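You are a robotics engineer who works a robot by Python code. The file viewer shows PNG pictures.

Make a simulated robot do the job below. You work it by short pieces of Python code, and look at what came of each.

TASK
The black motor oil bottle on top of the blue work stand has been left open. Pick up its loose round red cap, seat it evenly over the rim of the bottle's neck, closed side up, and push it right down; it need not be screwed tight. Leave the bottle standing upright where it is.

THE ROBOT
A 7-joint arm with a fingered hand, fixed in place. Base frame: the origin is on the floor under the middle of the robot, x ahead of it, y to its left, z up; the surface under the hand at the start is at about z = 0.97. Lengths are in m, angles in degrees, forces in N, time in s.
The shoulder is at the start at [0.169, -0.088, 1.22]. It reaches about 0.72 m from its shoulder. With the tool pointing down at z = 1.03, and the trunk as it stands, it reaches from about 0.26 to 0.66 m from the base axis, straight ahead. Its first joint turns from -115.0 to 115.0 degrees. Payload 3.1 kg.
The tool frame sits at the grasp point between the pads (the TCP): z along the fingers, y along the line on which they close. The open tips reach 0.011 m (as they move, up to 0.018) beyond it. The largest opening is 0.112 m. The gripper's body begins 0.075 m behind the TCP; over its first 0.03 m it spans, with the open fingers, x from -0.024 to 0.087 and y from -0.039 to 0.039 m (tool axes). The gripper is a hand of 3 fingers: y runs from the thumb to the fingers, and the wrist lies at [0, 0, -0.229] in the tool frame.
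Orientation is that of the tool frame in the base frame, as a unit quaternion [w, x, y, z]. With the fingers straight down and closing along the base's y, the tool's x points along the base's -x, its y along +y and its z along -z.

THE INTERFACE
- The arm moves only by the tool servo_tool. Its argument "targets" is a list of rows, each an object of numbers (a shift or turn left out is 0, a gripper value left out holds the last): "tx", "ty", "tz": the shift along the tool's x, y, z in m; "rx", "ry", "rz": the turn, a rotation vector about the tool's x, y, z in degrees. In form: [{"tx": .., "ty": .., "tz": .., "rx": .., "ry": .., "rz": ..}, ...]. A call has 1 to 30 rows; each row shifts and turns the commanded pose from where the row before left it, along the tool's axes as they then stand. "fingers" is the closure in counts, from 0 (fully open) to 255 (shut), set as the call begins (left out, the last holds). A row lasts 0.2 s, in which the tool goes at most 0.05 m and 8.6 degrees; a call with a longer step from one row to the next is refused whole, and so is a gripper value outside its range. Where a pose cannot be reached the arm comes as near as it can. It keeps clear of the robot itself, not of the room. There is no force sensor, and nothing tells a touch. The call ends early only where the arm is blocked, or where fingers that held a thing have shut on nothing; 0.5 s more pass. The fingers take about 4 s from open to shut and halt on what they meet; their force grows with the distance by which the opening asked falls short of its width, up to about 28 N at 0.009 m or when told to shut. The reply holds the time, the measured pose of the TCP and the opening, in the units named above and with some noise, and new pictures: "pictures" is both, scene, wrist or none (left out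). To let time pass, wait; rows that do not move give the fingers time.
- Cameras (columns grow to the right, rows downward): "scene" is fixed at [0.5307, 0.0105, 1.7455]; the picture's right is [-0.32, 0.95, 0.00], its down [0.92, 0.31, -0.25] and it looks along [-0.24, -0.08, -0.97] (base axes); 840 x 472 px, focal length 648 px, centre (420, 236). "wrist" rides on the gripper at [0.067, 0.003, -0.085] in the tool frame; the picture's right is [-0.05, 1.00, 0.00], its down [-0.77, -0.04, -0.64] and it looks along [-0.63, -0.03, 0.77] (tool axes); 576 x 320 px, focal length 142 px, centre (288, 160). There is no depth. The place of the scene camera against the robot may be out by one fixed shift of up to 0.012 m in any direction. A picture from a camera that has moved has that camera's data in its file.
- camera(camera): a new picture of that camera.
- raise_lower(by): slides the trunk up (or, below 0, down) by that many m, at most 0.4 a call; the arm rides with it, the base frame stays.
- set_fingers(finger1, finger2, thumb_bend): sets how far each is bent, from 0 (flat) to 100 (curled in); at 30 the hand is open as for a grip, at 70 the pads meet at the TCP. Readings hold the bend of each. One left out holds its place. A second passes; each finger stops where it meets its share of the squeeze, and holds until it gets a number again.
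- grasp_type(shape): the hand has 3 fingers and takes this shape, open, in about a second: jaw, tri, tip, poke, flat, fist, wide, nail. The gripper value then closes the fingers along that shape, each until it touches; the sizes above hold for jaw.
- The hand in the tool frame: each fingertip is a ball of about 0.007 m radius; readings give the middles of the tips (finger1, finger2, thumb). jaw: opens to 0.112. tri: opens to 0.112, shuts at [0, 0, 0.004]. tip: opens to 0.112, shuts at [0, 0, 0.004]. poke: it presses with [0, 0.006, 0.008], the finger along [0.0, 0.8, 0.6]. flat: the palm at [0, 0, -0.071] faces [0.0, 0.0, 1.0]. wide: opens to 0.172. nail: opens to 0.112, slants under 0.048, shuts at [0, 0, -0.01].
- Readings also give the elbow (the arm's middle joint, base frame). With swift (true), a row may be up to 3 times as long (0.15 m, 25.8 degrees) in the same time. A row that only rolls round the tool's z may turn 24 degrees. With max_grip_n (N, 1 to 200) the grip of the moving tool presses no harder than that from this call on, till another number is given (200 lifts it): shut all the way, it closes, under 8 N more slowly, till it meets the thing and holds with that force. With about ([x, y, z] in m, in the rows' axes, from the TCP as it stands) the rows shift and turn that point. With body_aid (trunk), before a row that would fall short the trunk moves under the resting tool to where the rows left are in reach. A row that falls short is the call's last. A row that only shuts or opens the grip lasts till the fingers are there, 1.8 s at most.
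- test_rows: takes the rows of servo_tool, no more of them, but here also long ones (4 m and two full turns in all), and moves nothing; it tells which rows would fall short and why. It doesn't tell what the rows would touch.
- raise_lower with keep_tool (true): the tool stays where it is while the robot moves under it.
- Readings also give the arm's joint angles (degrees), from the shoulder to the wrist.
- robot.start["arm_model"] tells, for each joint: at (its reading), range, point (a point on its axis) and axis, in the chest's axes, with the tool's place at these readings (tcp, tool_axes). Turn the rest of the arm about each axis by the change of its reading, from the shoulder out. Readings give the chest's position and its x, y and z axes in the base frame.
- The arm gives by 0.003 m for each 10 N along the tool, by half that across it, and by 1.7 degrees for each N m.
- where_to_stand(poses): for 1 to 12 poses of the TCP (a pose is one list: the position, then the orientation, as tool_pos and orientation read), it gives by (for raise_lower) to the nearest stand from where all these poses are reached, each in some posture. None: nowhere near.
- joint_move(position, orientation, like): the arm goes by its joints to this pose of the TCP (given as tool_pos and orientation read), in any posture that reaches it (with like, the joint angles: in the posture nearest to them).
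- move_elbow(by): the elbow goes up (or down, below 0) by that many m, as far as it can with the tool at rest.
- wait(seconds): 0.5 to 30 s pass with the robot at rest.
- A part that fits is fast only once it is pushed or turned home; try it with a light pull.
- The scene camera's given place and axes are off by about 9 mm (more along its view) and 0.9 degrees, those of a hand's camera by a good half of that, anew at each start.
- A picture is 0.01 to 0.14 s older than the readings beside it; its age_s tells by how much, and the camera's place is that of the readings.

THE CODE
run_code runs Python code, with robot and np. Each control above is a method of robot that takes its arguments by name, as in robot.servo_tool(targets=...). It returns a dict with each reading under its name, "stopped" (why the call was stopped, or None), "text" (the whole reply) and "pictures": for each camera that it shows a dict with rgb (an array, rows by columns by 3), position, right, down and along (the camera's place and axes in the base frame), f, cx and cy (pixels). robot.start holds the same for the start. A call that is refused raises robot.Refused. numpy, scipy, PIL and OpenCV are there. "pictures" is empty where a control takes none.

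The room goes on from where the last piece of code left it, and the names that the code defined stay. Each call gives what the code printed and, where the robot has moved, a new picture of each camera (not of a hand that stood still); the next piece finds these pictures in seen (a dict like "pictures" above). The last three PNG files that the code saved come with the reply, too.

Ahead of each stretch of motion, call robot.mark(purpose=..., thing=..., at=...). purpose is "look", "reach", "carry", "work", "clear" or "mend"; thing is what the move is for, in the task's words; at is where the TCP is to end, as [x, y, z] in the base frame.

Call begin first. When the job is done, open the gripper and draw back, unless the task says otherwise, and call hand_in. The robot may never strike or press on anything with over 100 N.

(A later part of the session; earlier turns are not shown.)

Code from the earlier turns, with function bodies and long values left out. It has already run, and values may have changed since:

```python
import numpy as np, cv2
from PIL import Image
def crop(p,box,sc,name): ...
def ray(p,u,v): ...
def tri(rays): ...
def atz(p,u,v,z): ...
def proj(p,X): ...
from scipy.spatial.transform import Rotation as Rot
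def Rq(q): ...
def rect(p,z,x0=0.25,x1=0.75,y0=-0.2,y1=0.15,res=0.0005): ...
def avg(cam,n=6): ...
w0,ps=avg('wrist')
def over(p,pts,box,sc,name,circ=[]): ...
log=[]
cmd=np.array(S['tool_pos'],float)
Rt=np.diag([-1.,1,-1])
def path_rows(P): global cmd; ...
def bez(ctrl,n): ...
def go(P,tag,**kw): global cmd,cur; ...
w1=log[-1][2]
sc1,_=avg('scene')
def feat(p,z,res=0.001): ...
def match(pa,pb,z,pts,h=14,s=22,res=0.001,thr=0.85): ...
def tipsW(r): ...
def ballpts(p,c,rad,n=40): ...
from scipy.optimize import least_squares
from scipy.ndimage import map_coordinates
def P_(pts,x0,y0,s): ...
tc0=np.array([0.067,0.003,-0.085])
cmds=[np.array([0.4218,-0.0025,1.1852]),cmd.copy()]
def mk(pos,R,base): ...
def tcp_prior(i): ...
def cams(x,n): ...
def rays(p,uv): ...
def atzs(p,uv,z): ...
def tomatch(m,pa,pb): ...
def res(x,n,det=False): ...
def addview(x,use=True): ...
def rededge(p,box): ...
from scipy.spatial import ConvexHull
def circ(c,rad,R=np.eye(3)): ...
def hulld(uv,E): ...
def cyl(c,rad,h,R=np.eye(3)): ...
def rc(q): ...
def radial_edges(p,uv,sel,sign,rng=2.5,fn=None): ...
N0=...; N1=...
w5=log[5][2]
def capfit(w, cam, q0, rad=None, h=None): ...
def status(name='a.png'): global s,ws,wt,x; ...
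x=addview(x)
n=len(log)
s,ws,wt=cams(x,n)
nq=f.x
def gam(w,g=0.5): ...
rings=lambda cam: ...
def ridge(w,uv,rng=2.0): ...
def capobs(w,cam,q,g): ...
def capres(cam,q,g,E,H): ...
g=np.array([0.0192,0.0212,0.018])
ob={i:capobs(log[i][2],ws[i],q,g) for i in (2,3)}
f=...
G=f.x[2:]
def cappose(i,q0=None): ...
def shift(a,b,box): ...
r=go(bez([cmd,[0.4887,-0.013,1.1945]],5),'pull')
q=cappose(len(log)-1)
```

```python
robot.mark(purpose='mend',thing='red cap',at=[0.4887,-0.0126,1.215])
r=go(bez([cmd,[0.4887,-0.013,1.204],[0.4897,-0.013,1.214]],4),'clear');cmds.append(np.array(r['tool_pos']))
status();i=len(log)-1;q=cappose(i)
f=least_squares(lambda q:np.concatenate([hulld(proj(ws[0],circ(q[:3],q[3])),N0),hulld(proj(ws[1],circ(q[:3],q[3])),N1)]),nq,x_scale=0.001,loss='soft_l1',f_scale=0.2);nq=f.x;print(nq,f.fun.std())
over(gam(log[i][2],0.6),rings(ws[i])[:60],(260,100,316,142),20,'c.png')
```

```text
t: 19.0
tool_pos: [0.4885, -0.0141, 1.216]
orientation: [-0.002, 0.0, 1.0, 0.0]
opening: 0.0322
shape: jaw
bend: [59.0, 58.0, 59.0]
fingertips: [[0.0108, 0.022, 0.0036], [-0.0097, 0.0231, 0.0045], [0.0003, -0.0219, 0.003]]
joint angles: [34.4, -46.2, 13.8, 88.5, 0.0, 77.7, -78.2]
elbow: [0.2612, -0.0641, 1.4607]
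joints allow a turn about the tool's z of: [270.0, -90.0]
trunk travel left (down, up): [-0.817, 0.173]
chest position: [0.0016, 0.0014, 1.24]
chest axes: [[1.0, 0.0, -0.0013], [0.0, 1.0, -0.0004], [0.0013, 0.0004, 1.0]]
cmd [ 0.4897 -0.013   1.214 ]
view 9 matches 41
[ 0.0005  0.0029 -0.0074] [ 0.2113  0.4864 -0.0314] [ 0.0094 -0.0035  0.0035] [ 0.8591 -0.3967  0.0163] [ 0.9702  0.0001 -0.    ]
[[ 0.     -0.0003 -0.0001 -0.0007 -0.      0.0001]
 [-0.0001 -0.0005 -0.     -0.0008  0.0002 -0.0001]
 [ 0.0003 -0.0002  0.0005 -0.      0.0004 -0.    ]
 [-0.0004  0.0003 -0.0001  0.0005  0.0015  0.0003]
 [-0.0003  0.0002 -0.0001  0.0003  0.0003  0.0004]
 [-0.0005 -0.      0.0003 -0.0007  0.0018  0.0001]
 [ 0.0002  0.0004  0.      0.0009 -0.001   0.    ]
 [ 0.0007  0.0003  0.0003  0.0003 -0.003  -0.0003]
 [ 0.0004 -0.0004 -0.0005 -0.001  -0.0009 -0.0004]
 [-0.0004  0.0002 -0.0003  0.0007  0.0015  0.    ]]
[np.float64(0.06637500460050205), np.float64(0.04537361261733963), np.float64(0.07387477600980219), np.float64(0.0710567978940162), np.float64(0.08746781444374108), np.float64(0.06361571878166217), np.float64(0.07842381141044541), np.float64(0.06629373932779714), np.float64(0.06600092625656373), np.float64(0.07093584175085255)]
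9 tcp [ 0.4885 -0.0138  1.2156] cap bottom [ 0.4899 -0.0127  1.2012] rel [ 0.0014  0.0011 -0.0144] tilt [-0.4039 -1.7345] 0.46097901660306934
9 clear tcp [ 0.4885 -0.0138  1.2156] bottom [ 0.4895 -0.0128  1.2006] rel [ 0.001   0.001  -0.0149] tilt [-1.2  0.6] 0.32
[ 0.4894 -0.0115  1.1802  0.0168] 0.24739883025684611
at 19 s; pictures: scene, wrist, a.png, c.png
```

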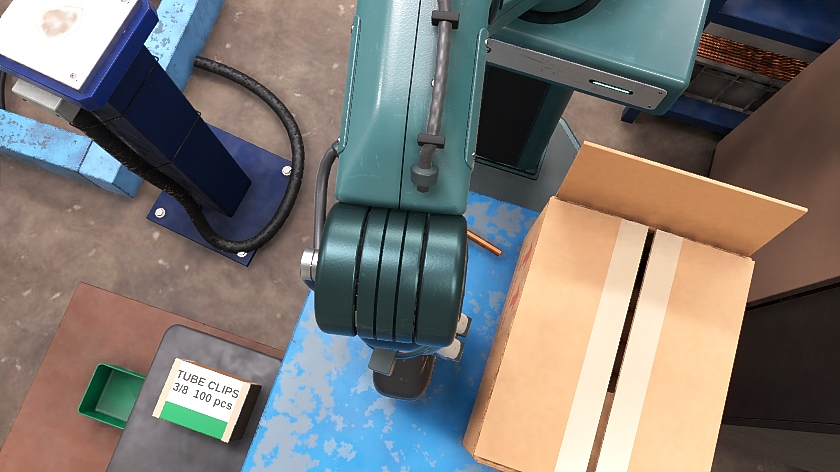

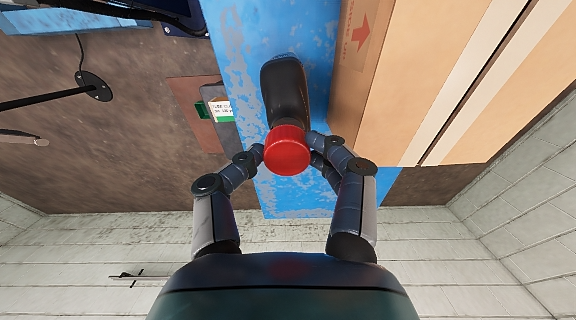

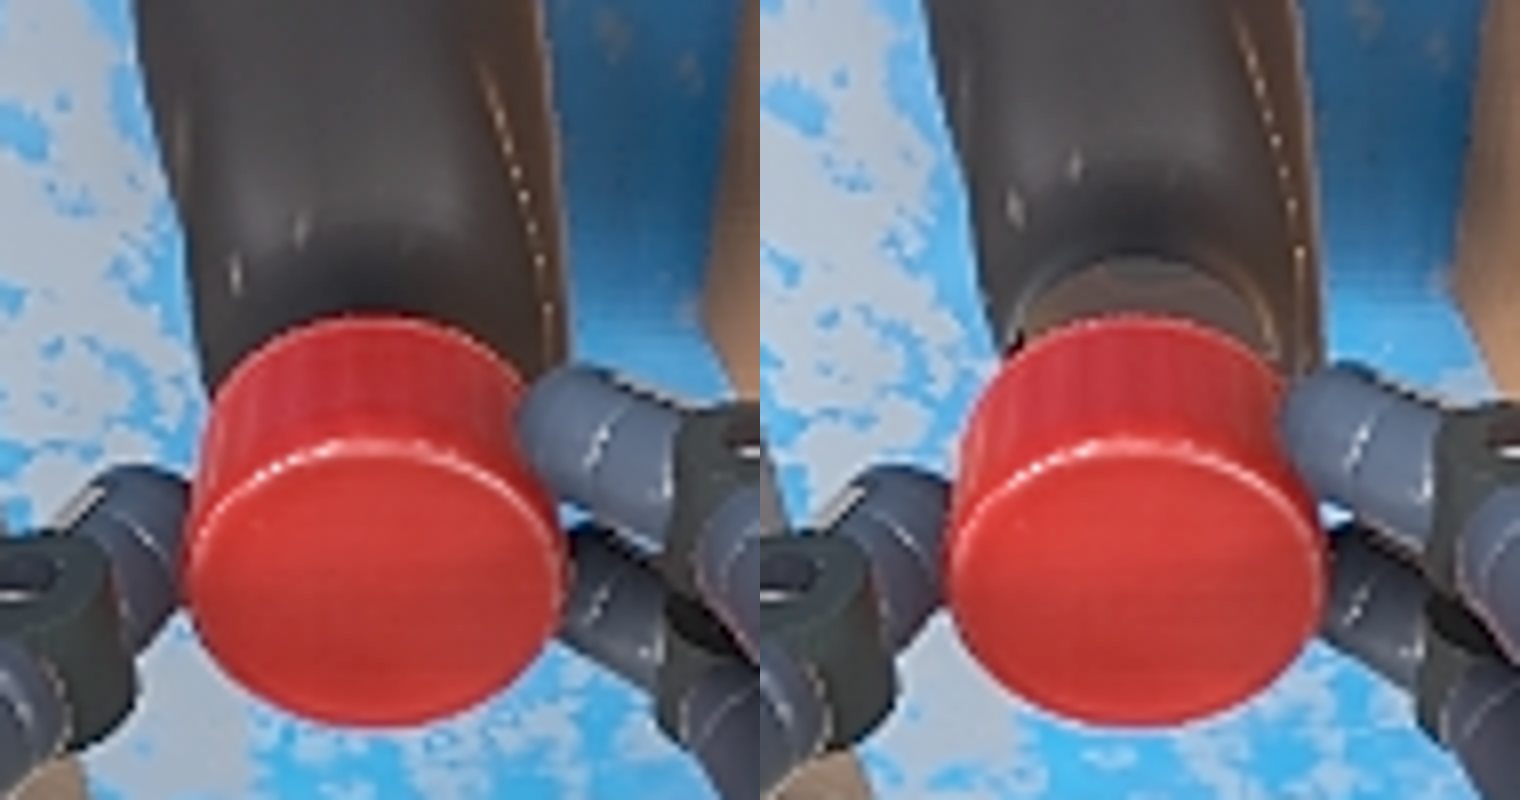

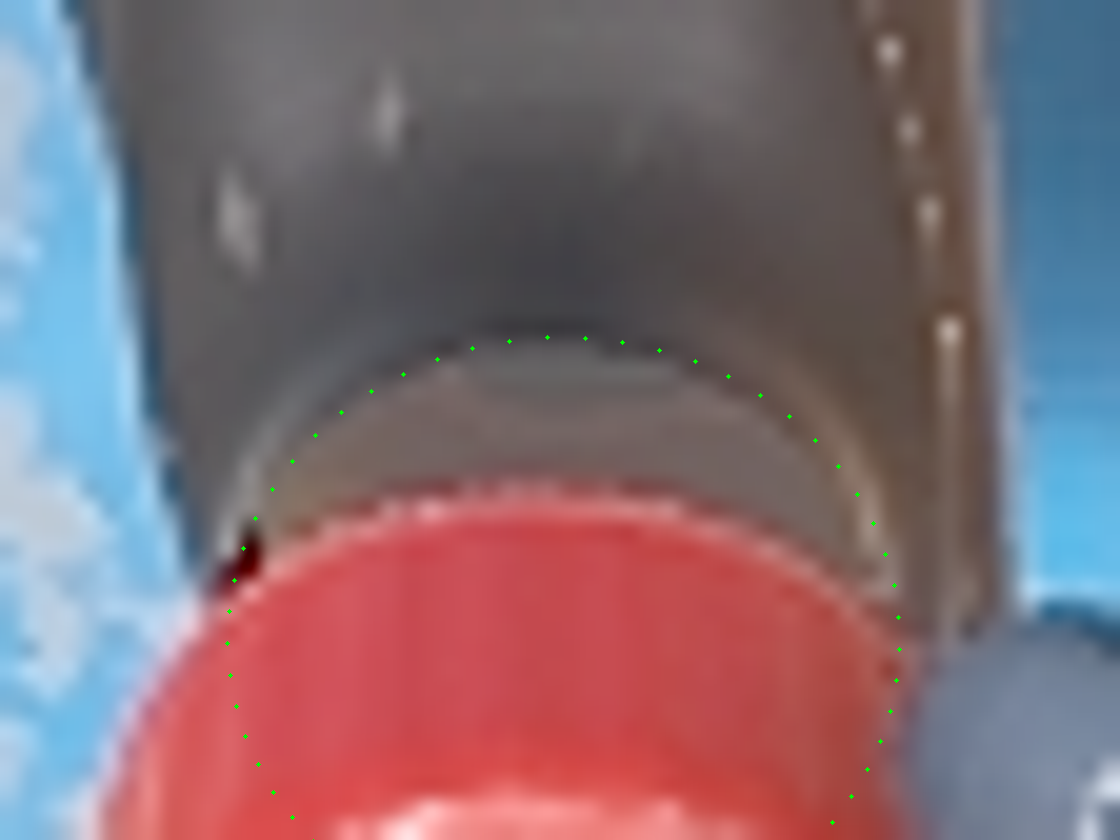

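```python
robot.mark(purpose='carry',thing='red cap',at=[0.4885,-0.0126,1.1935])
r=go(bez([cmd,[0.4899,-0.0124,1.204],[0.4899,-0.0124,1.1918]],5),'seat');cmds.append(np.array(r['tool_pos']))
import io,contextlib
def st():
    with contextlib.redirect_stdout(io.StringIO()): status()
    return cappose(len(log)-1)
q=st()
```

```text
t: 20.3
tool_pos: [0.4878, -0.0119, 1.1933]
orientation: [-0.002, 0.0, 1.0, 0.0]
opening: 0.0322
shape: jaw
bend: [59.0, 58.0, 59.0]
fingertips: [[0.0108, 0.022, 0.0036], [-0.0104, 0.0227, 0.0039], [0.0, -0.0225, 0.003]]
joint angles: [35.2, -47.5, 14.9, 92.6, 0.0, 72.6, -77.8]
elbow: [0.2628, -0.0607, 1.4599]
joints allow a turn about the tool's z of: [260.0, -90.0]
trunk travel left (down, up): [-0.817, 0.173]
chest position: [0.0012, 0.0013, 1.24]
chest axes: [[1.0, 0.0, -0.001], [0.0, 1.0, -0.0003], [0.001, 0.0003, 1.0]]
cmd [ 0.4899 -0.0124  1.1918]
10 seat tcp [ 0.4879 -0.012   1.1928] bottom [ 0.4889 -0.0108  1.178 ] rel [ 0.001   0.0012 -0.0148] tilt [0.  0.1] 0.3
at 20 s; pictures: scene, wrist, a.png
```

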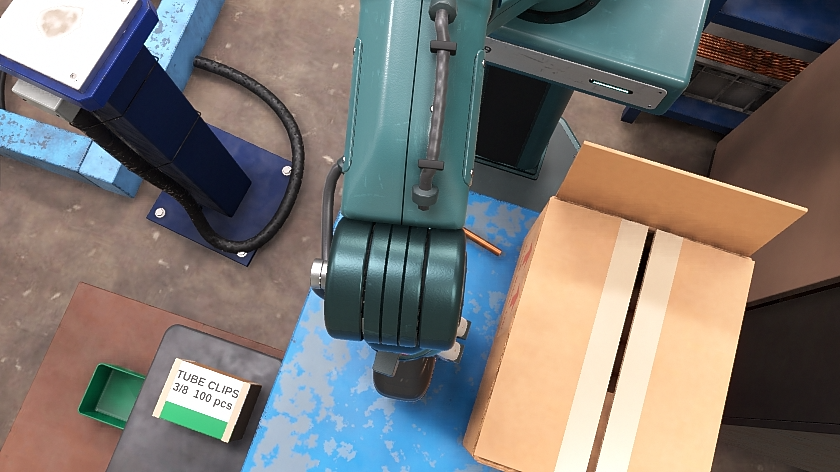

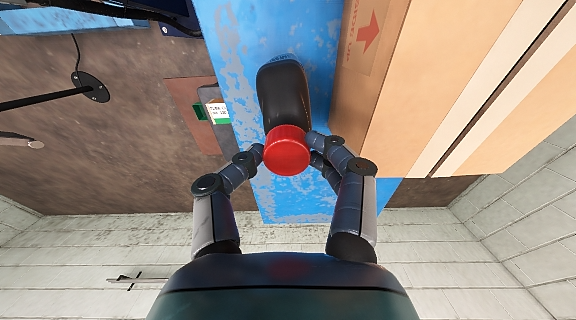

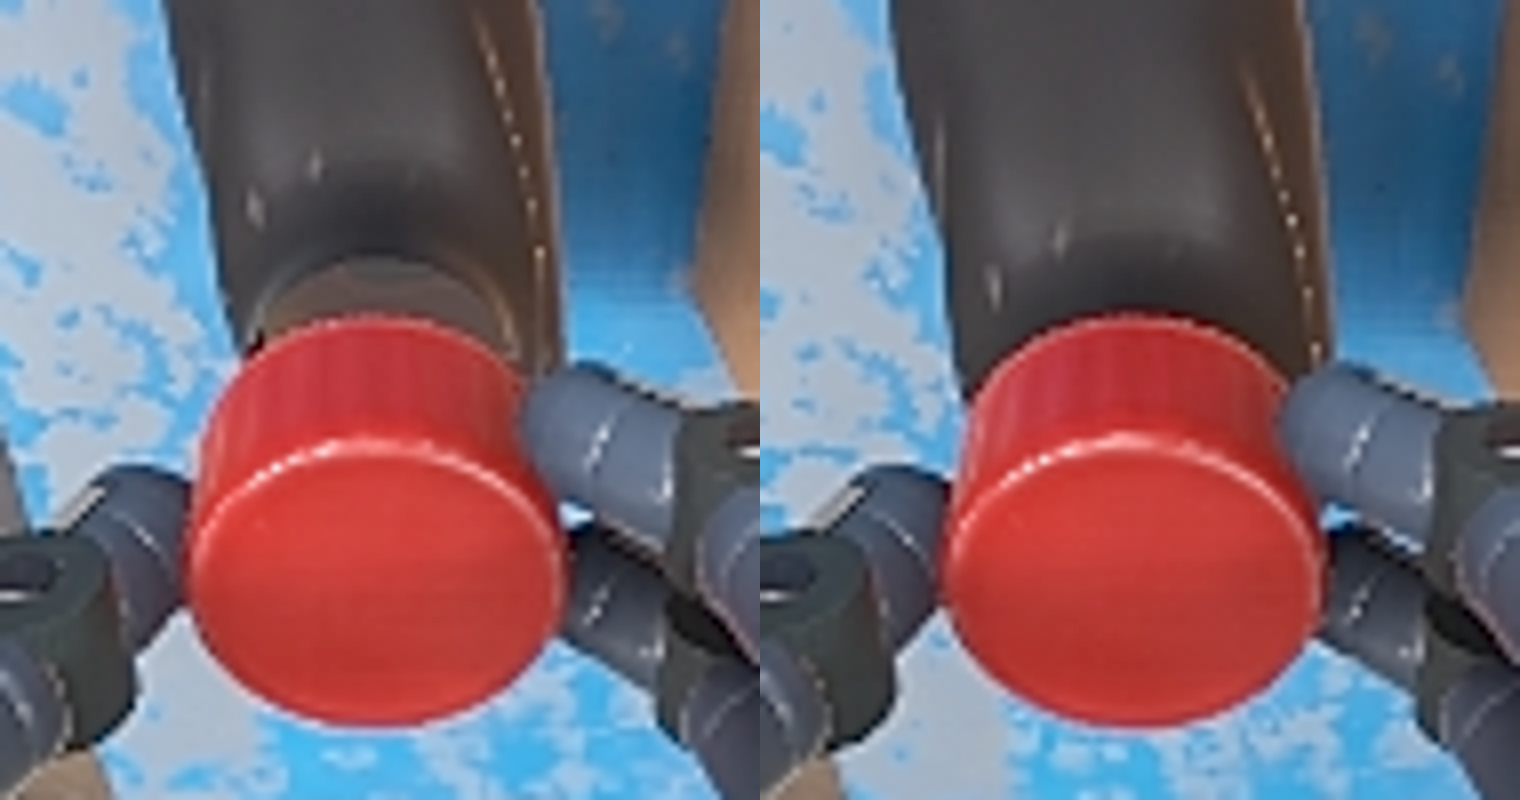

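```python
neutral=cmd.copy()
robot.mark(purpose='work',thing='red cap',at=[0.4885,-0.0126,1.188])
r=go(bez([cmd,cmd+[0.0015,-0.0005,-0.016]],7)+[cmd+[0.0015,-0.0005,-0.016]],'press2');cmds.append(np.array(r['tool_pos']))
q=st()
```

```text
t: 22.0
tool_pos: [0.4864, -0.0122, 1.1888]
orientation: [0.005, 0.0, 1.0, 0.001]
opening: 0.0328
shape: jaw
bend: [60.0, 59.0, 58.0]
fingertips: [[0.0107, 0.02, 0.003], [-0.0104, 0.0227, 0.0039], [0.0006, -0.0223, 0.0029]]
joint angles: [35.5, -47.5, 15.4, 93.2, 0.1, 70.8, -78.0]
elbow: [0.2682, -0.0604, 1.4596]
joints allow a turn about the tool's z of: [260.0, -90.0]
trunk travel left (down, up): [-0.817, 0.173]
chest position: [-0.0028, -0.0005, 1.2404]
chest axes: [[1.0, 0.0, 0.0021], [0.0, 1.0, -0.0004], [-0.0021, 0.0004, 1.0]]
cmd [ 0.4914 -0.0129  1.1758]
11 press2 tcp [ 0.4884 -0.0118  1.1892] bottom [ 0.4898 -0.0108  1.1775] rel [ 0.0014  0.001  -0.0117] tilt [-0.2  0.1] 0.32
at 22 s; pictures: scene, wrist, a.png
```

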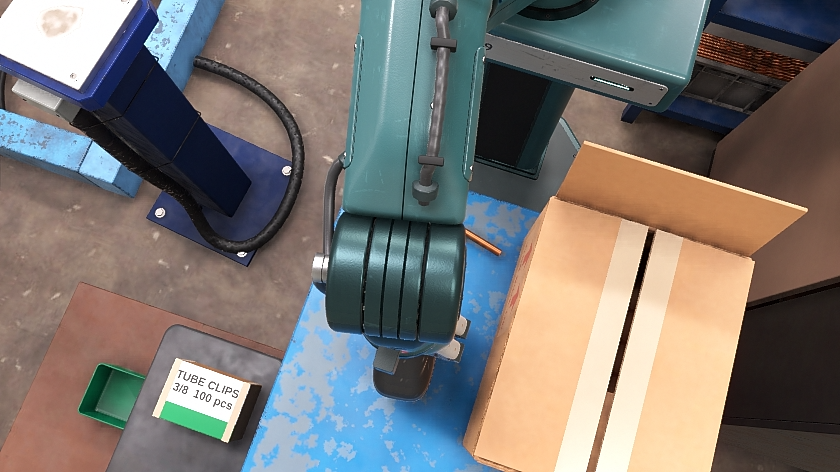

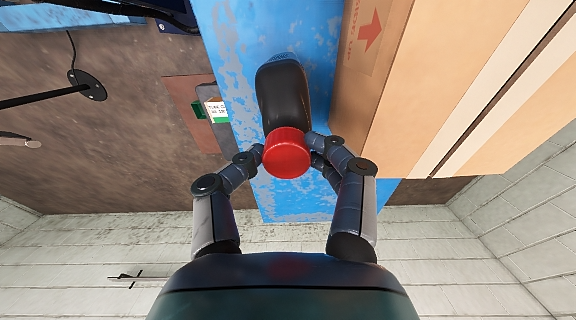

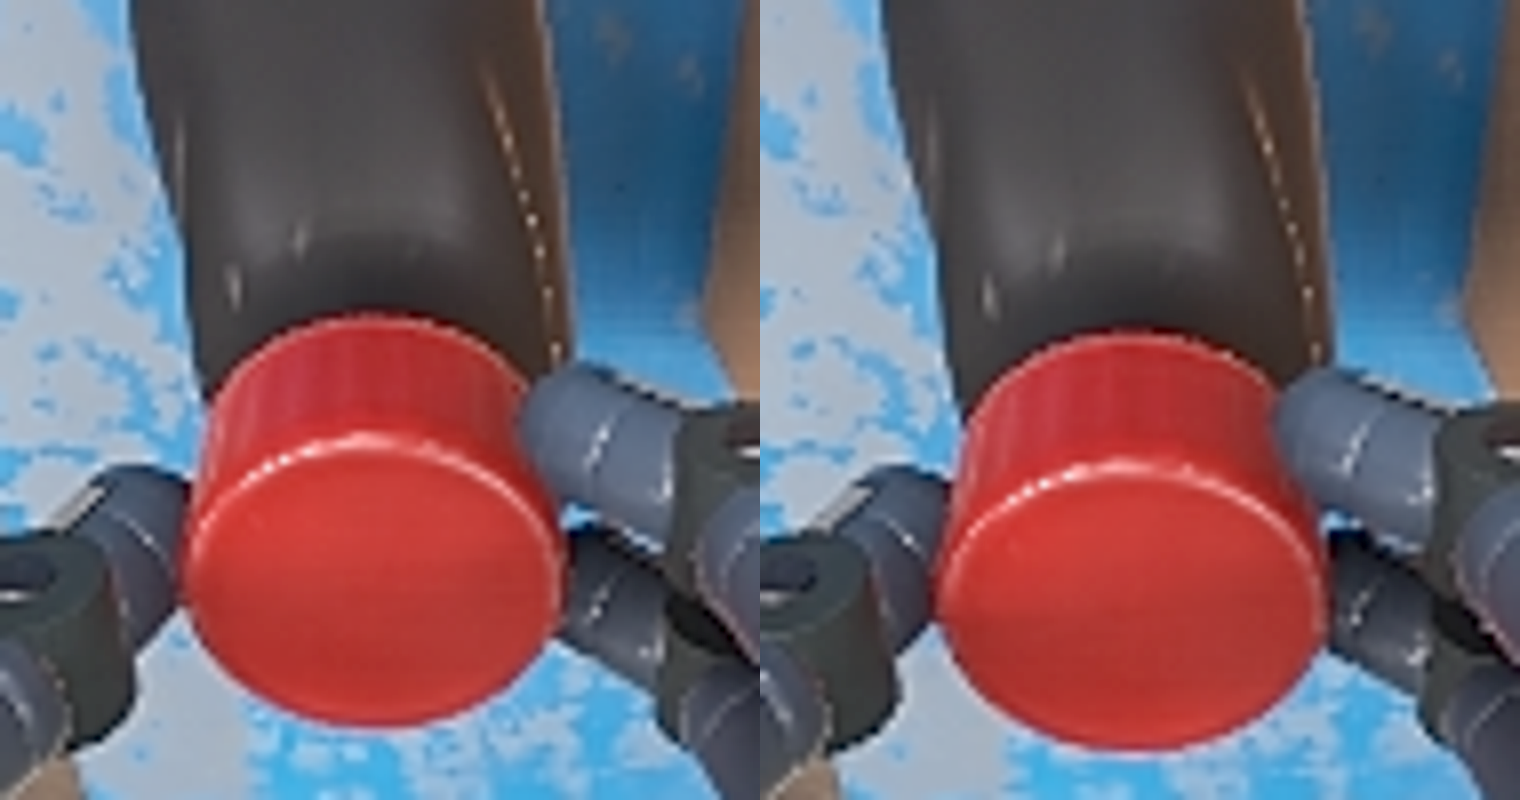

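```python
robot.mark(purpose='work',thing='red cap',at=[0.4885,-0.0122,1.191])
r=go(bez([cmd,cmd+[-0.0003,0,0.008]],4),'ease');cmds.append(np.array(r['tool_pos']))
q=st()
```

```text
t: 23.2
tool_pos: [0.4884, -0.013, 1.1909]
orientation: [0.002, 0.0, 1.0, 0.001]
opening: 0.0328
shape: jaw
bend: [60.0, 59.0, 58.0]
fingertips: [[0.0107, 0.02, 0.003], [-0.0104, 0.0227, 0.0039], [0.0006, -0.0223, 0.0029]]
joint angles: [35.2, -47.3, 15.3, 92.7, 0.1, 71.8, -78.0]
elbow: [0.2682, -0.0604, 1.4596]
joints allow a turn about the tool's z of: [260.0, -90.0]
trunk travel left (down, up): [-0.817, 0.173]
chest position: [-0.0023, 0.0013, 1.2396]
chest axes: [[1.0, 0.0, 0.0009], [0.0, 1.0, -0.0004], [-0.0009, 0.0004, 1.0]]
cmd [ 0.4911 -0.0129  1.1838]
12 ease tcp [ 0.4886 -0.0123  1.1909] bottom [ 0.4898 -0.0112  1.1778] rel [ 0.0012  0.0011 -0.013 ] tilt [-0.1  0.1] 0.33
at 23 s; pictures: scene, wrist, a.png
```

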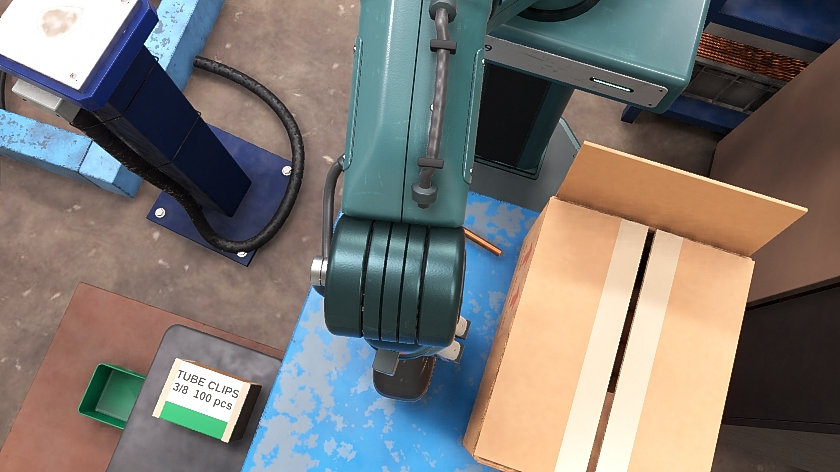

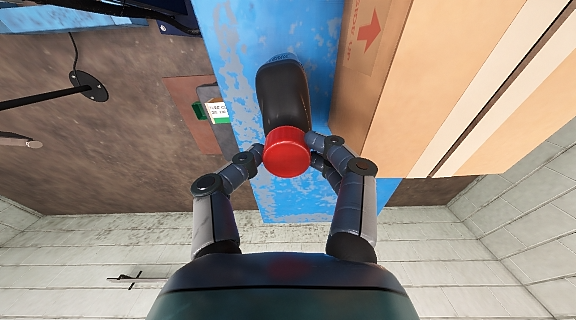

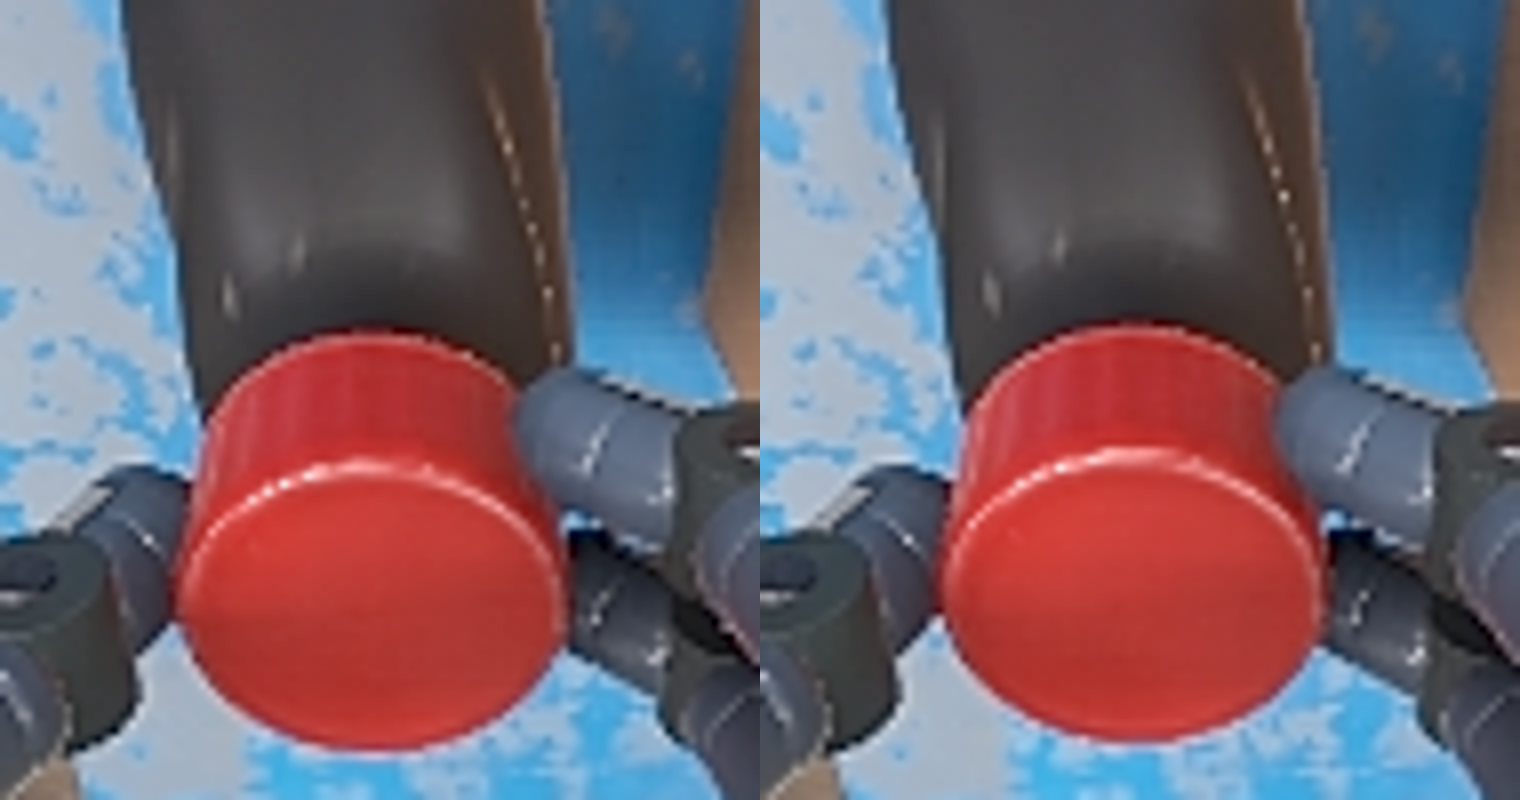

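```python
robot.mark(purpose='work',thing='red cap',at=[0.4885,-0.0122,1.194])
r=go(bez([cmd,[0.4906,-0.0129,1.1941]],6),'pull2');cmds.append(np.array(r['tool_pos']))
q=st()
print('bottle',shift(log[10][2],log[-1][2],(254,54,308,118)),'table',shift(log[10][2],log[-1][2],(232,85,254,130)),'cap',shift(log[10][2],log[-1][2],(268,132,304,178)))
```

```text
t: 24.9
tool_pos: [0.4885, -0.0133, 1.1949]
orientation: [0.0, 0.0, 1.0, -0.001]
opening: 0.0323
shape: jaw
bend: [59.0, 58.0, 59.0]
fingertips: [[0.0101, 0.0219, 0.0047], [-0.0103, 0.0243, 0.0036], [0.0006, -0.0223, 0.0029]]
joint angles: [34.8, -46.8, 15.1, 91.7, 0.0, 73.2, -78.1]
elbow: [0.2653, -0.0609, 1.4582]
joints allow a turn about the tool's z of: [260.0, -90.0]
trunk travel left (down, up): [-0.817, 0.173]
chest position: [0.0009, -0.0003, 1.2389]
chest axes: [[1.0, 0.0, -0.001], [0.0, 1.0, -0.0004], [0.001, 0.0004, 1.0]]
cmd [ 0.4906 -0.0129  1.1941]
13 pull2 tcp [ 0.489  -0.013   1.1953] bottom [ 0.4901 -0.0118  1.181 ] rel [ 0.001   0.0012 -0.0143] tilt [-0.8  0.8] 0.32
bottle [ 0.1767 -1.5476 -0.0077] table [ 0.4438 -1.284   0.0014] cap [ 0.4594  0.7403 -0.0121]
at 25 s; pictures: scene, wrist, a.png
```

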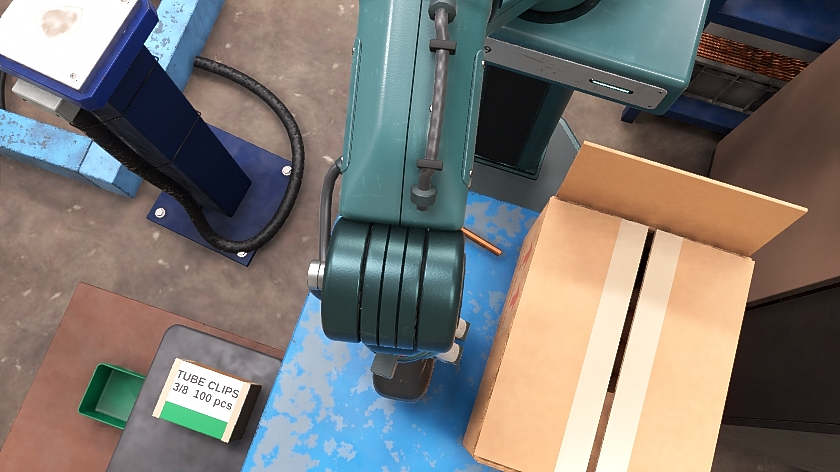

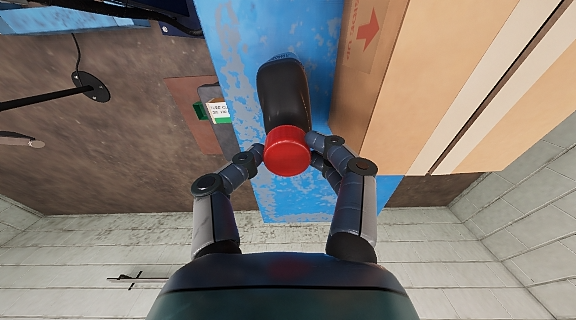

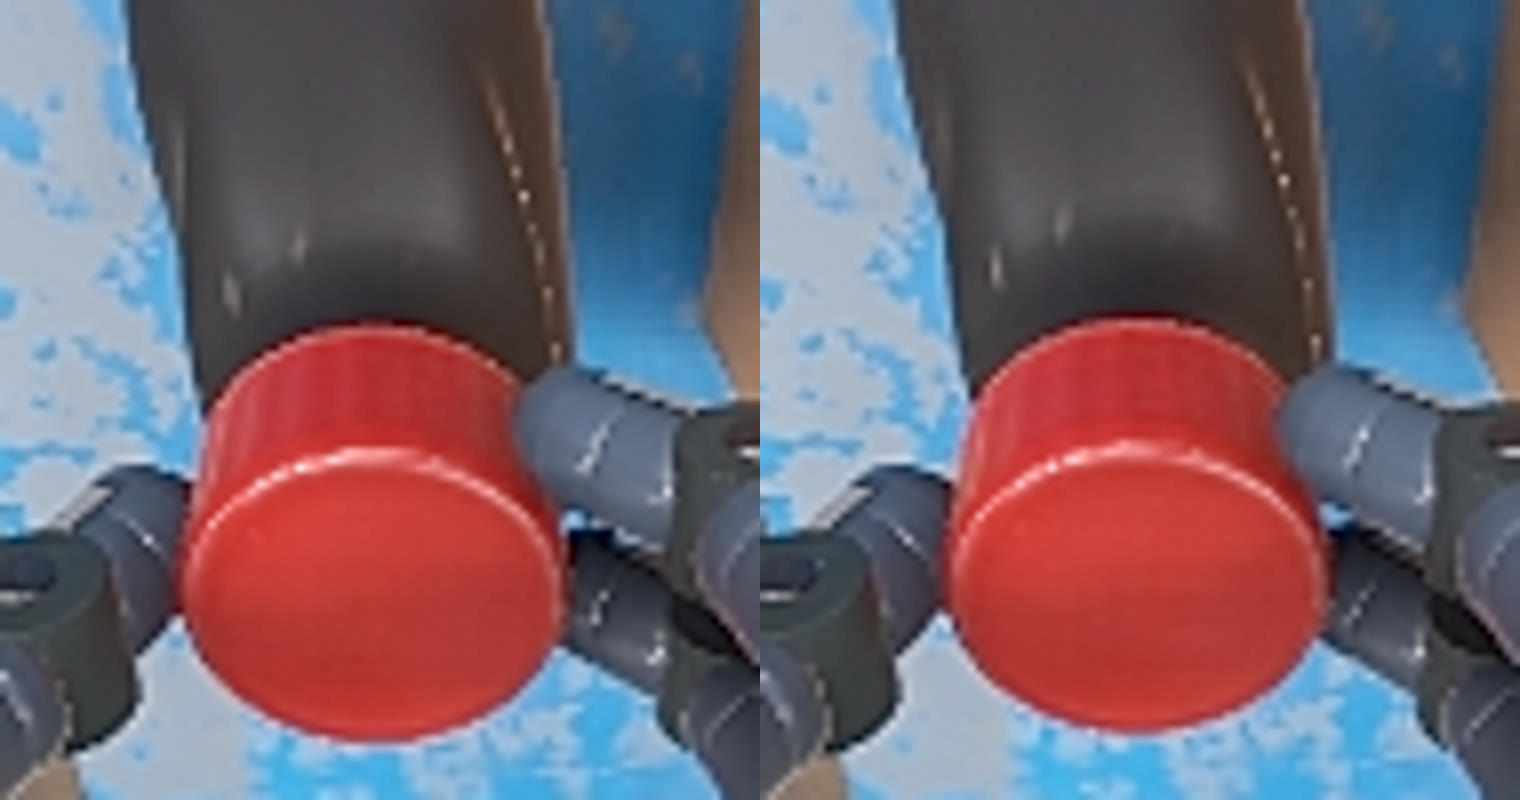

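```python
for a,b in [(6,7),(7,12),(6,10),(10,11),(10,12),(12,13),(8,13)]:
    A,B=log[a][2],log[b][2]
    print(a,b,'bottleL',shift(A,B,(254,100,268,128))[:2],'bottleR',shift(A,B,(299,100,312,126))[:2],'bottle',shift(A,B,(254,54,308,118)),'cap',shift(A,B,(266,136,304,180)),'table',shift(A,B,(232,85,254,130))[:2])
for i in range(5,14): cappose(i)
scN,_=avg('scene')
print('scene bottle end',shift(sc1,scN,(372,385,428,402)),'table',shift(sc1,scN,(290,380,360,450)))
im=np.hstack([np.array(Image.fromarray(p['rgb']).crop((360,350,450,415)).resize((720,520),Image.BICUBIC)) for p in (sc1,scN)]);Image.fromarray(im).save('a.png')
# rim height from the views above as well
def rimpts(i):
    uv=proj(ws[i],circ(nq[:3],nq[3]));return radial_edges(log[i][2],uv,(uv[:,1]<uv[:,1].min()+1.5),-1,1.5)
for i in (5,9): print(i,hulld(proj(ws[i],circ(nq[:3],nq[3])),rimpts(i)).mean())
print('rim above top',nq[2]-x[12])
```

```text
6 7 bottleL [0.0509 0.0421] bottleR [ 0.1196 -1.1258] bottle [0.2062 0.0053 0.0075] cap [ 0.485   0.9485 -0.0019] table [-0.1751 -0.2053]
7 12 bottleL [ 0.0338 -0.059 ] bottleR [ 0.0053 -0.0614] bottle [ 0.0598  0.2101 -0.0018] cap [ 0.1051  0.1151 -0.002 ] table [-0.1522 -0.1013]
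6 10 bottleL [0.5995 0.1138] bottleR [ 0.0628 -1.6632] bottle [ 0.5179  0.2025 -0.0058] cap [ 0.6301 -0.6225 -0.0033] table [ 0.1283 -0.0011]
10 11 bottleL [-0.9136 -0.2096] bottleR [0.0966 0.6493] bottle [-0.4443  0.0402  0.0209] cap [-0.1504  2.985  -0.0007] table [-0.8894 -0.611 ]
10 12 bottleL [-0.5236 -0.1599] bottleR [0.0435 0.2754] bottle [-0.2513  0.0366  0.0119] cap [-0.102   1.694   0.0006] table [-0.4574 -0.3187]
12 13 bottleL [ 0.9183 -1.1921] bottleR [-0.0257 -1.9039] bottle [ 0.4167 -1.6306 -0.0203] cap [ 0.4254 -0.9543 -0.0097] table [ 0.8975 -0.9683]
8 13 bottleL [ 0.0169 -0.7878] bottleR [0.7457 1.1099] bottle [ 0.1567 -0.8774  0.0062] cap [ 0.2129  0.5293 -0.0025] table [-0.1151 -0.8517]
5 above tcp [ 0.489  -0.0128  1.2404] bottom [ 0.4897 -0.0122  1.2251] rel [ 0.0007  0.0006 -0.0153] tilt [-0.2 -0. ] 0.3
6 engage tcp [ 0.4876 -0.0127  1.1917] bottom [ 0.4885 -0.012   1.1778] rel [ 0.0009  0.0006 -0.014 ] tilt [0. 0.] 0.28
7 press1 tcp [ 0.4879 -0.0125  1.1907] bottom [ 0.489  -0.0115  1.1777] rel [ 0.0011  0.001  -0.0129] tilt [0.1 0.1] 0.31
8 pull tcp [ 0.4869 -0.0125  1.1963] bottom [ 0.4879 -0.0115  1.1815] rel [ 0.001   0.001  -0.0148] tilt [-0.8  0.7] 0.31
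9 clear tcp [ 0.4884 -0.0138  1.2155] bottom [ 0.4894 -0.0129  1.2005] rel [ 0.001   0.0009 -0.015 ] tilt [-1.2  0.7] 0.32
10 seat tcp [ 0.4877 -0.0121  1.1927] bottom [ 0.4887 -0.0109  1.1779] rel [ 0.001   0.0011 -0.0148] tilt [0.  0.1] 0.3
11 press2 tcp [ 0.4884 -0.0118  1.1892] bottom [ 0.4898 -0.0109  1.1775] rel [ 0.0014  0.001  -0.0117] tilt [-0.2  0.1] 0.32
12 ease tcp [ 0.4886 -0.0123  1.1909] bottom [ 0.4898 -0.0112  1.1778] rel [ 0.0012  0.0011 -0.013 ] tilt [-0.1  0.1] 0.33
13 pull2 tcp [ 0.489  -0.013   1.1953] bottom [ 0.4901 -0.0118  1.181 ] rel [ 0.001   0.0012 -0.0143] tilt [-0.8  0.8] 0.32
scene bottle end [-0.1326  1.4414  0.0053] table [-0.0195  0.01   -0.0001]
5 -0.20580950646215926
9 -0.22492566040365627
rim above top 0.20990701459098948
at 25 s; pictures: a.png
```

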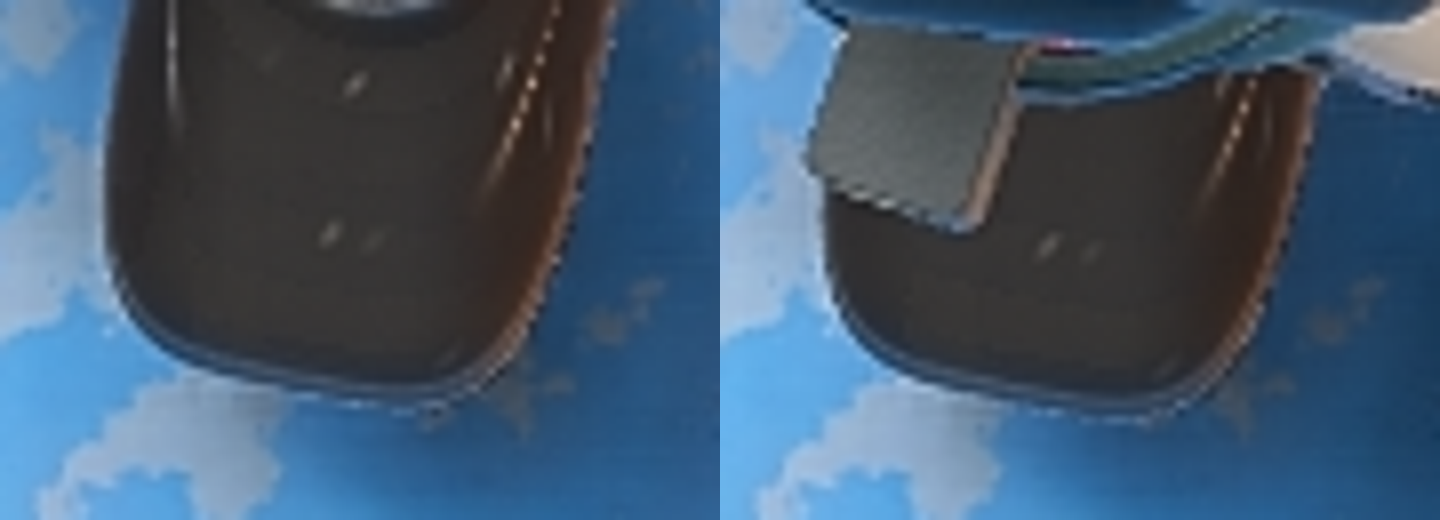

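```python
robot.mark(purpose='mend',thing='red cap',at=[0.4888,-0.0127,1.214])
r=go(bez([cmd,[0.4900,-0.0127,1.213]],4),'clear2');cmds.append(np.array(r['tool_pos']))
robot.mark(purpose='work',thing='red cap',at=[0.4885,-0.0122,1.190])
P=[[0.4900,-0.0127,z] for z in (1.210,1.204,1.198,1.194,1.1915)]+[[0.4902,-0.0127,1.1885],[0.4905,-0.0128,1.1855],[0.4908,-0.0128,1.1825],[0.491,-0.0129,1.180],[0.4911,-0.0129,1.1785],[0.4911,-0.0129,1.1785]]
r=go(P,'press3');cmds.append(np.array(r['tool_pos']))
scP,_=avg('scene')
q=st()
r=go(bez([cmd,[0.4901,-0.0126,1.1895]],6),'ease3');cmds.append(np.array(r['tool_pos']))
q=st();scE,_=avg('scene')
for p in (scP,scE): print('scene bottle end',shift(sc1,p,(372,385,428,404)))
```

```text
t: 26.2
tool_pos: [0.4888, -0.0131, 1.2139]
orientation: [0.0, 0.0, 1.0, -0.001]
opening: 0.0323
shape: jaw
bend: [59.0, 58.0, 59.0]
fingertips: [[0.0101, 0.0219, 0.0047], [-0.0103, 0.0243, 0.0036], [0.0006, -0.0223, 0.0029]]
joint angles: [33.9, -45.7, 13.8, 88.7, 0.0, 77.4, -78.2]
elbow: [0.2607, -0.0579, 1.4606]
joints allow a turn about the tool's z of: [270.0, -90.0]
trunk travel left (down, up): [-0.817, 0.173]
chest position: [0.0014, -0.0003, 1.2388]
chest axes: [[1.0, 0.0, -0.0013], [0.0, 1.0, -0.0004], [0.0013, 0.0004, 1.0]]
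cmd [ 0.49   -0.0127  1.213 ]
t: 28.5
tool_pos: [0.4879, -0.0132, 1.1899]
orientation: [0.003, 0.0, 1.0, 0.001]
opening: 0.0336
shape: jaw
bend: [60.0, 59.0, 58.0]
fingertips: [[0.0098, 0.0207, 0.003], [-0.0099, 0.023, 0.0037], [0.0002, -0.0215, 0.0018]]
joint angles: [35.0, -46.9, 15.3, 93.2, 0.2, 71.1, -78.2]
elbow: [0.2674, -0.0607, 1.4578]
joints allow a turn about the tool's z of: [260.0, -90.0]
trunk travel left (down, up): [-0.817, 0.173]
chest position: [-0.0024, 0.0006, 1.2391]
chest axes: [[1.0, 0.0, 0.0015], [0.0, 1.0, -0.0004], [-0.0015, 0.0004, 1.0]]
cmd [ 0.4911 -0.0129  1.1785]
15 press3 tcp [ 0.4886 -0.0122  1.1896] bottom [ 0.4902 -0.0113  1.1777] rel [ 0.0015  0.001  -0.0118] tilt [-0.1  0.1] 0.31
t: 29.9
tool_pos: [0.489, -0.013, 1.1907]
orientation: [-0.001, 0.0, 1.0, 0.001]
opening: 0.0337
shape: jaw
bend: [60.0, 58.0, 58.0]
fingertips: [[0.0098, 0.0207, 0.003], [-0.0099, 0.023, 0.0037], [0.0002, -0.0215, 0.0018]]
joint angles: [34.8, -46.7, 15.1, 92.8, 0.1, 72.2, -78.2]
elbow: [0.2646, -0.0572, 1.4572]
joints allow a turn about the tool's z of: [260.0, -90.0]
trunk travel left (down, up): [-0.817, 0.173]
chest position: [0.0006, 0.0005, 1.2388]
chest axes: [[1.0, 0.0, -0.0008], [0.0, 1.0, -0.0003], [0.0008, 0.0003, 1.0]]
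cmd [ 0.4901 -0.0126  1.1895]
16 ease3 tcp [ 0.489  -0.0125  1.1911] bottom [ 0.4904 -0.0114  1.1777] rel [ 0.0015  0.0011 -0.0134] tilt [-0.1 -0. ] 0.33
scene bottle end [-0.015   1.267   0.0048]
scene bottle end [-0.3788  2.1973  0.0001]
at 30 s; pictures: scene, wrist, a.png
```

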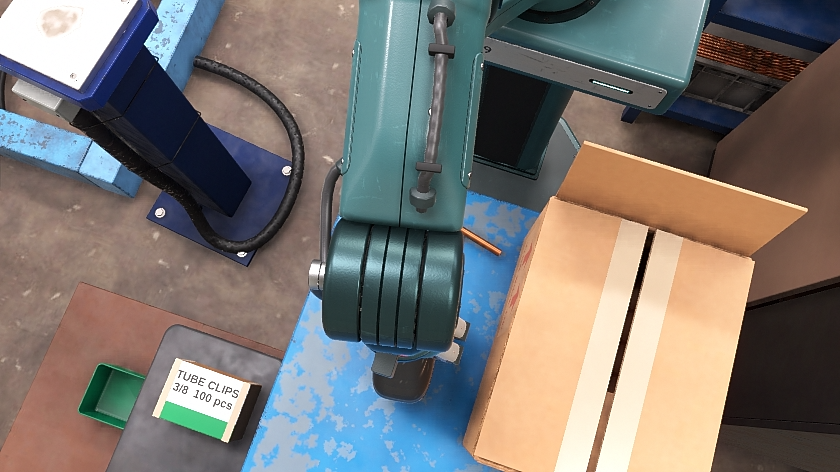

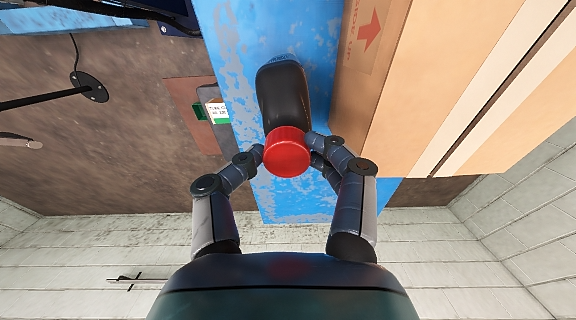

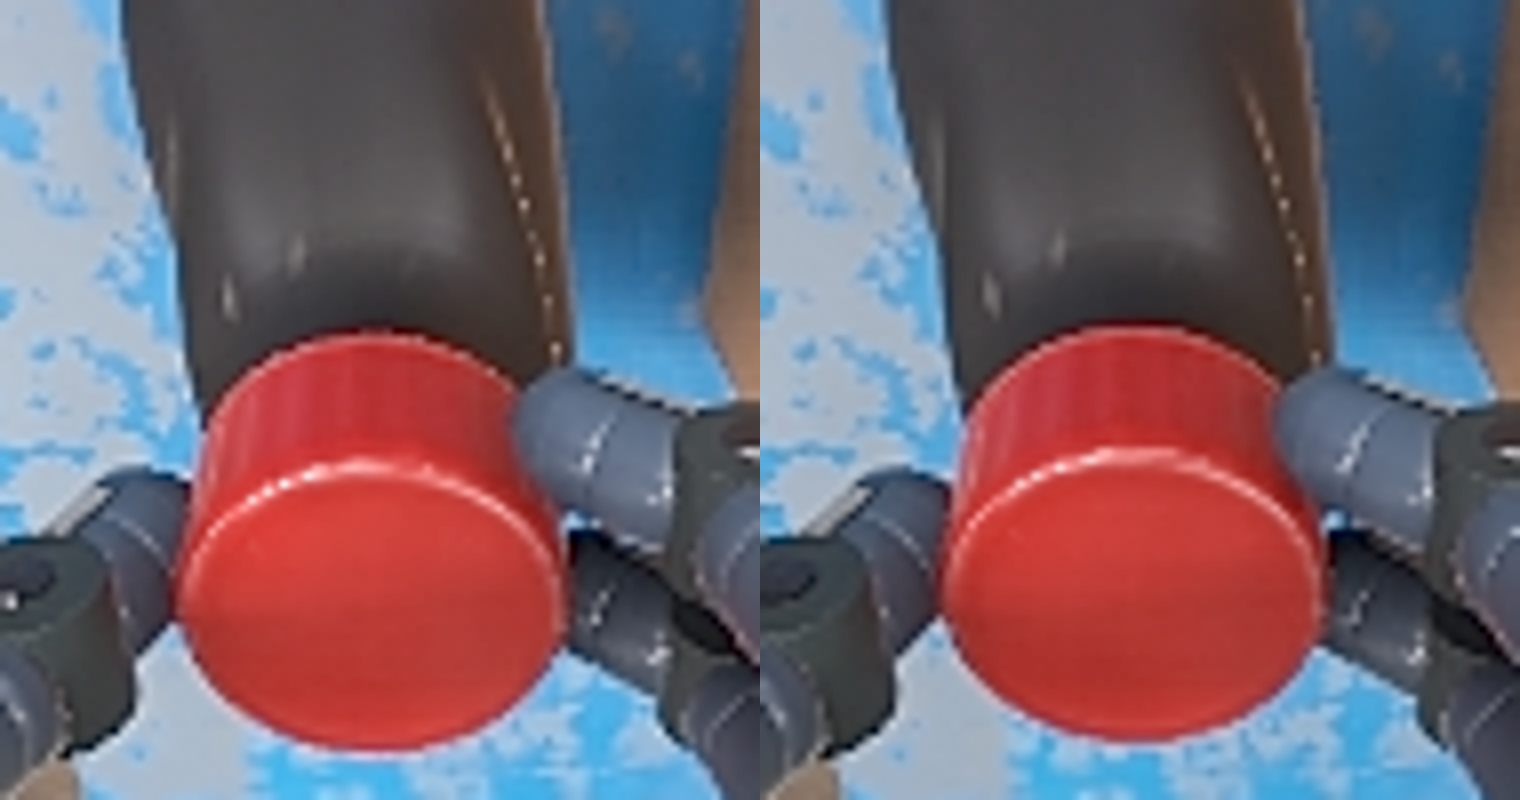

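```python
robot.mark(purpose='work',thing='red cap',at=[0.4885,-0.0125,1.1925])
r=go(bez([cmd,cmd+[-0.0004,0,0.002]],3),'pull3');cmds.append(np.array(r['tool_pos']))
q=st();scF,_=avg('scene')
print('scene bottle end',shift(sc1,scF,(372,385,428,404)))
A,B=log[-2][2],log[-1][2]
print('bottleL',shift(A,B,(254,100,268,128))[:2],'bottle',shift(A,B,(254,54,308,118)),'cap',shift(A,B,(266,136,304,180)),'table',shift(A,B,(232,85,254,130)))
```

```text
t: 30.7
tool_pos: [0.4891, -0.0137, 1.1913]
orientation: [-0.001, 0.0, 1.0, 0.001]
opening: 0.0336
shape: jaw
bend: [60.0, 58.0, 58.0]
fingertips: [[0.0106, 0.0216, 0.0036], [-0.0099, 0.023, 0.0037], [0.0002, -0.0215, 0.0018]]
joint angles: [34.7, -46.7, 15.0, 92.7, 0.1, 72.3, -78.2]
elbow: [0.2646, -0.0572, 1.4572]
joints allow a turn about the tool's z of: [260.0, -90.0]
trunk travel left (down, up): [-0.817, 0.173]
chest position: [0.0011, 0.0005, 1.2389]
chest axes: [[1.0, 0.0, -0.0012], [0.0, 1.0, -0.0004], [0.0012, 0.0004, 1.0]]
cmd [ 0.4897 -0.0126  1.1915]
17 pull3 tcp [ 0.489  -0.0127  1.1916] bottom [ 0.4904 -0.0116  1.1779] rel [ 0.0014  0.0011 -0.0137] tilt [-0.1  0.1] 0.32
scene bottle end [-0.3216  2.3467 -0.0009]
bottleL [ 0.0332 -0.1203] bottle [-0.0194 -0.0544 -0.0015] cap [-0.0374 -0.3516 -0.0018] table [ 0.0059 -0.0894 -0.0007]
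at 31 s; pictures: scene, wrist, a.png
```

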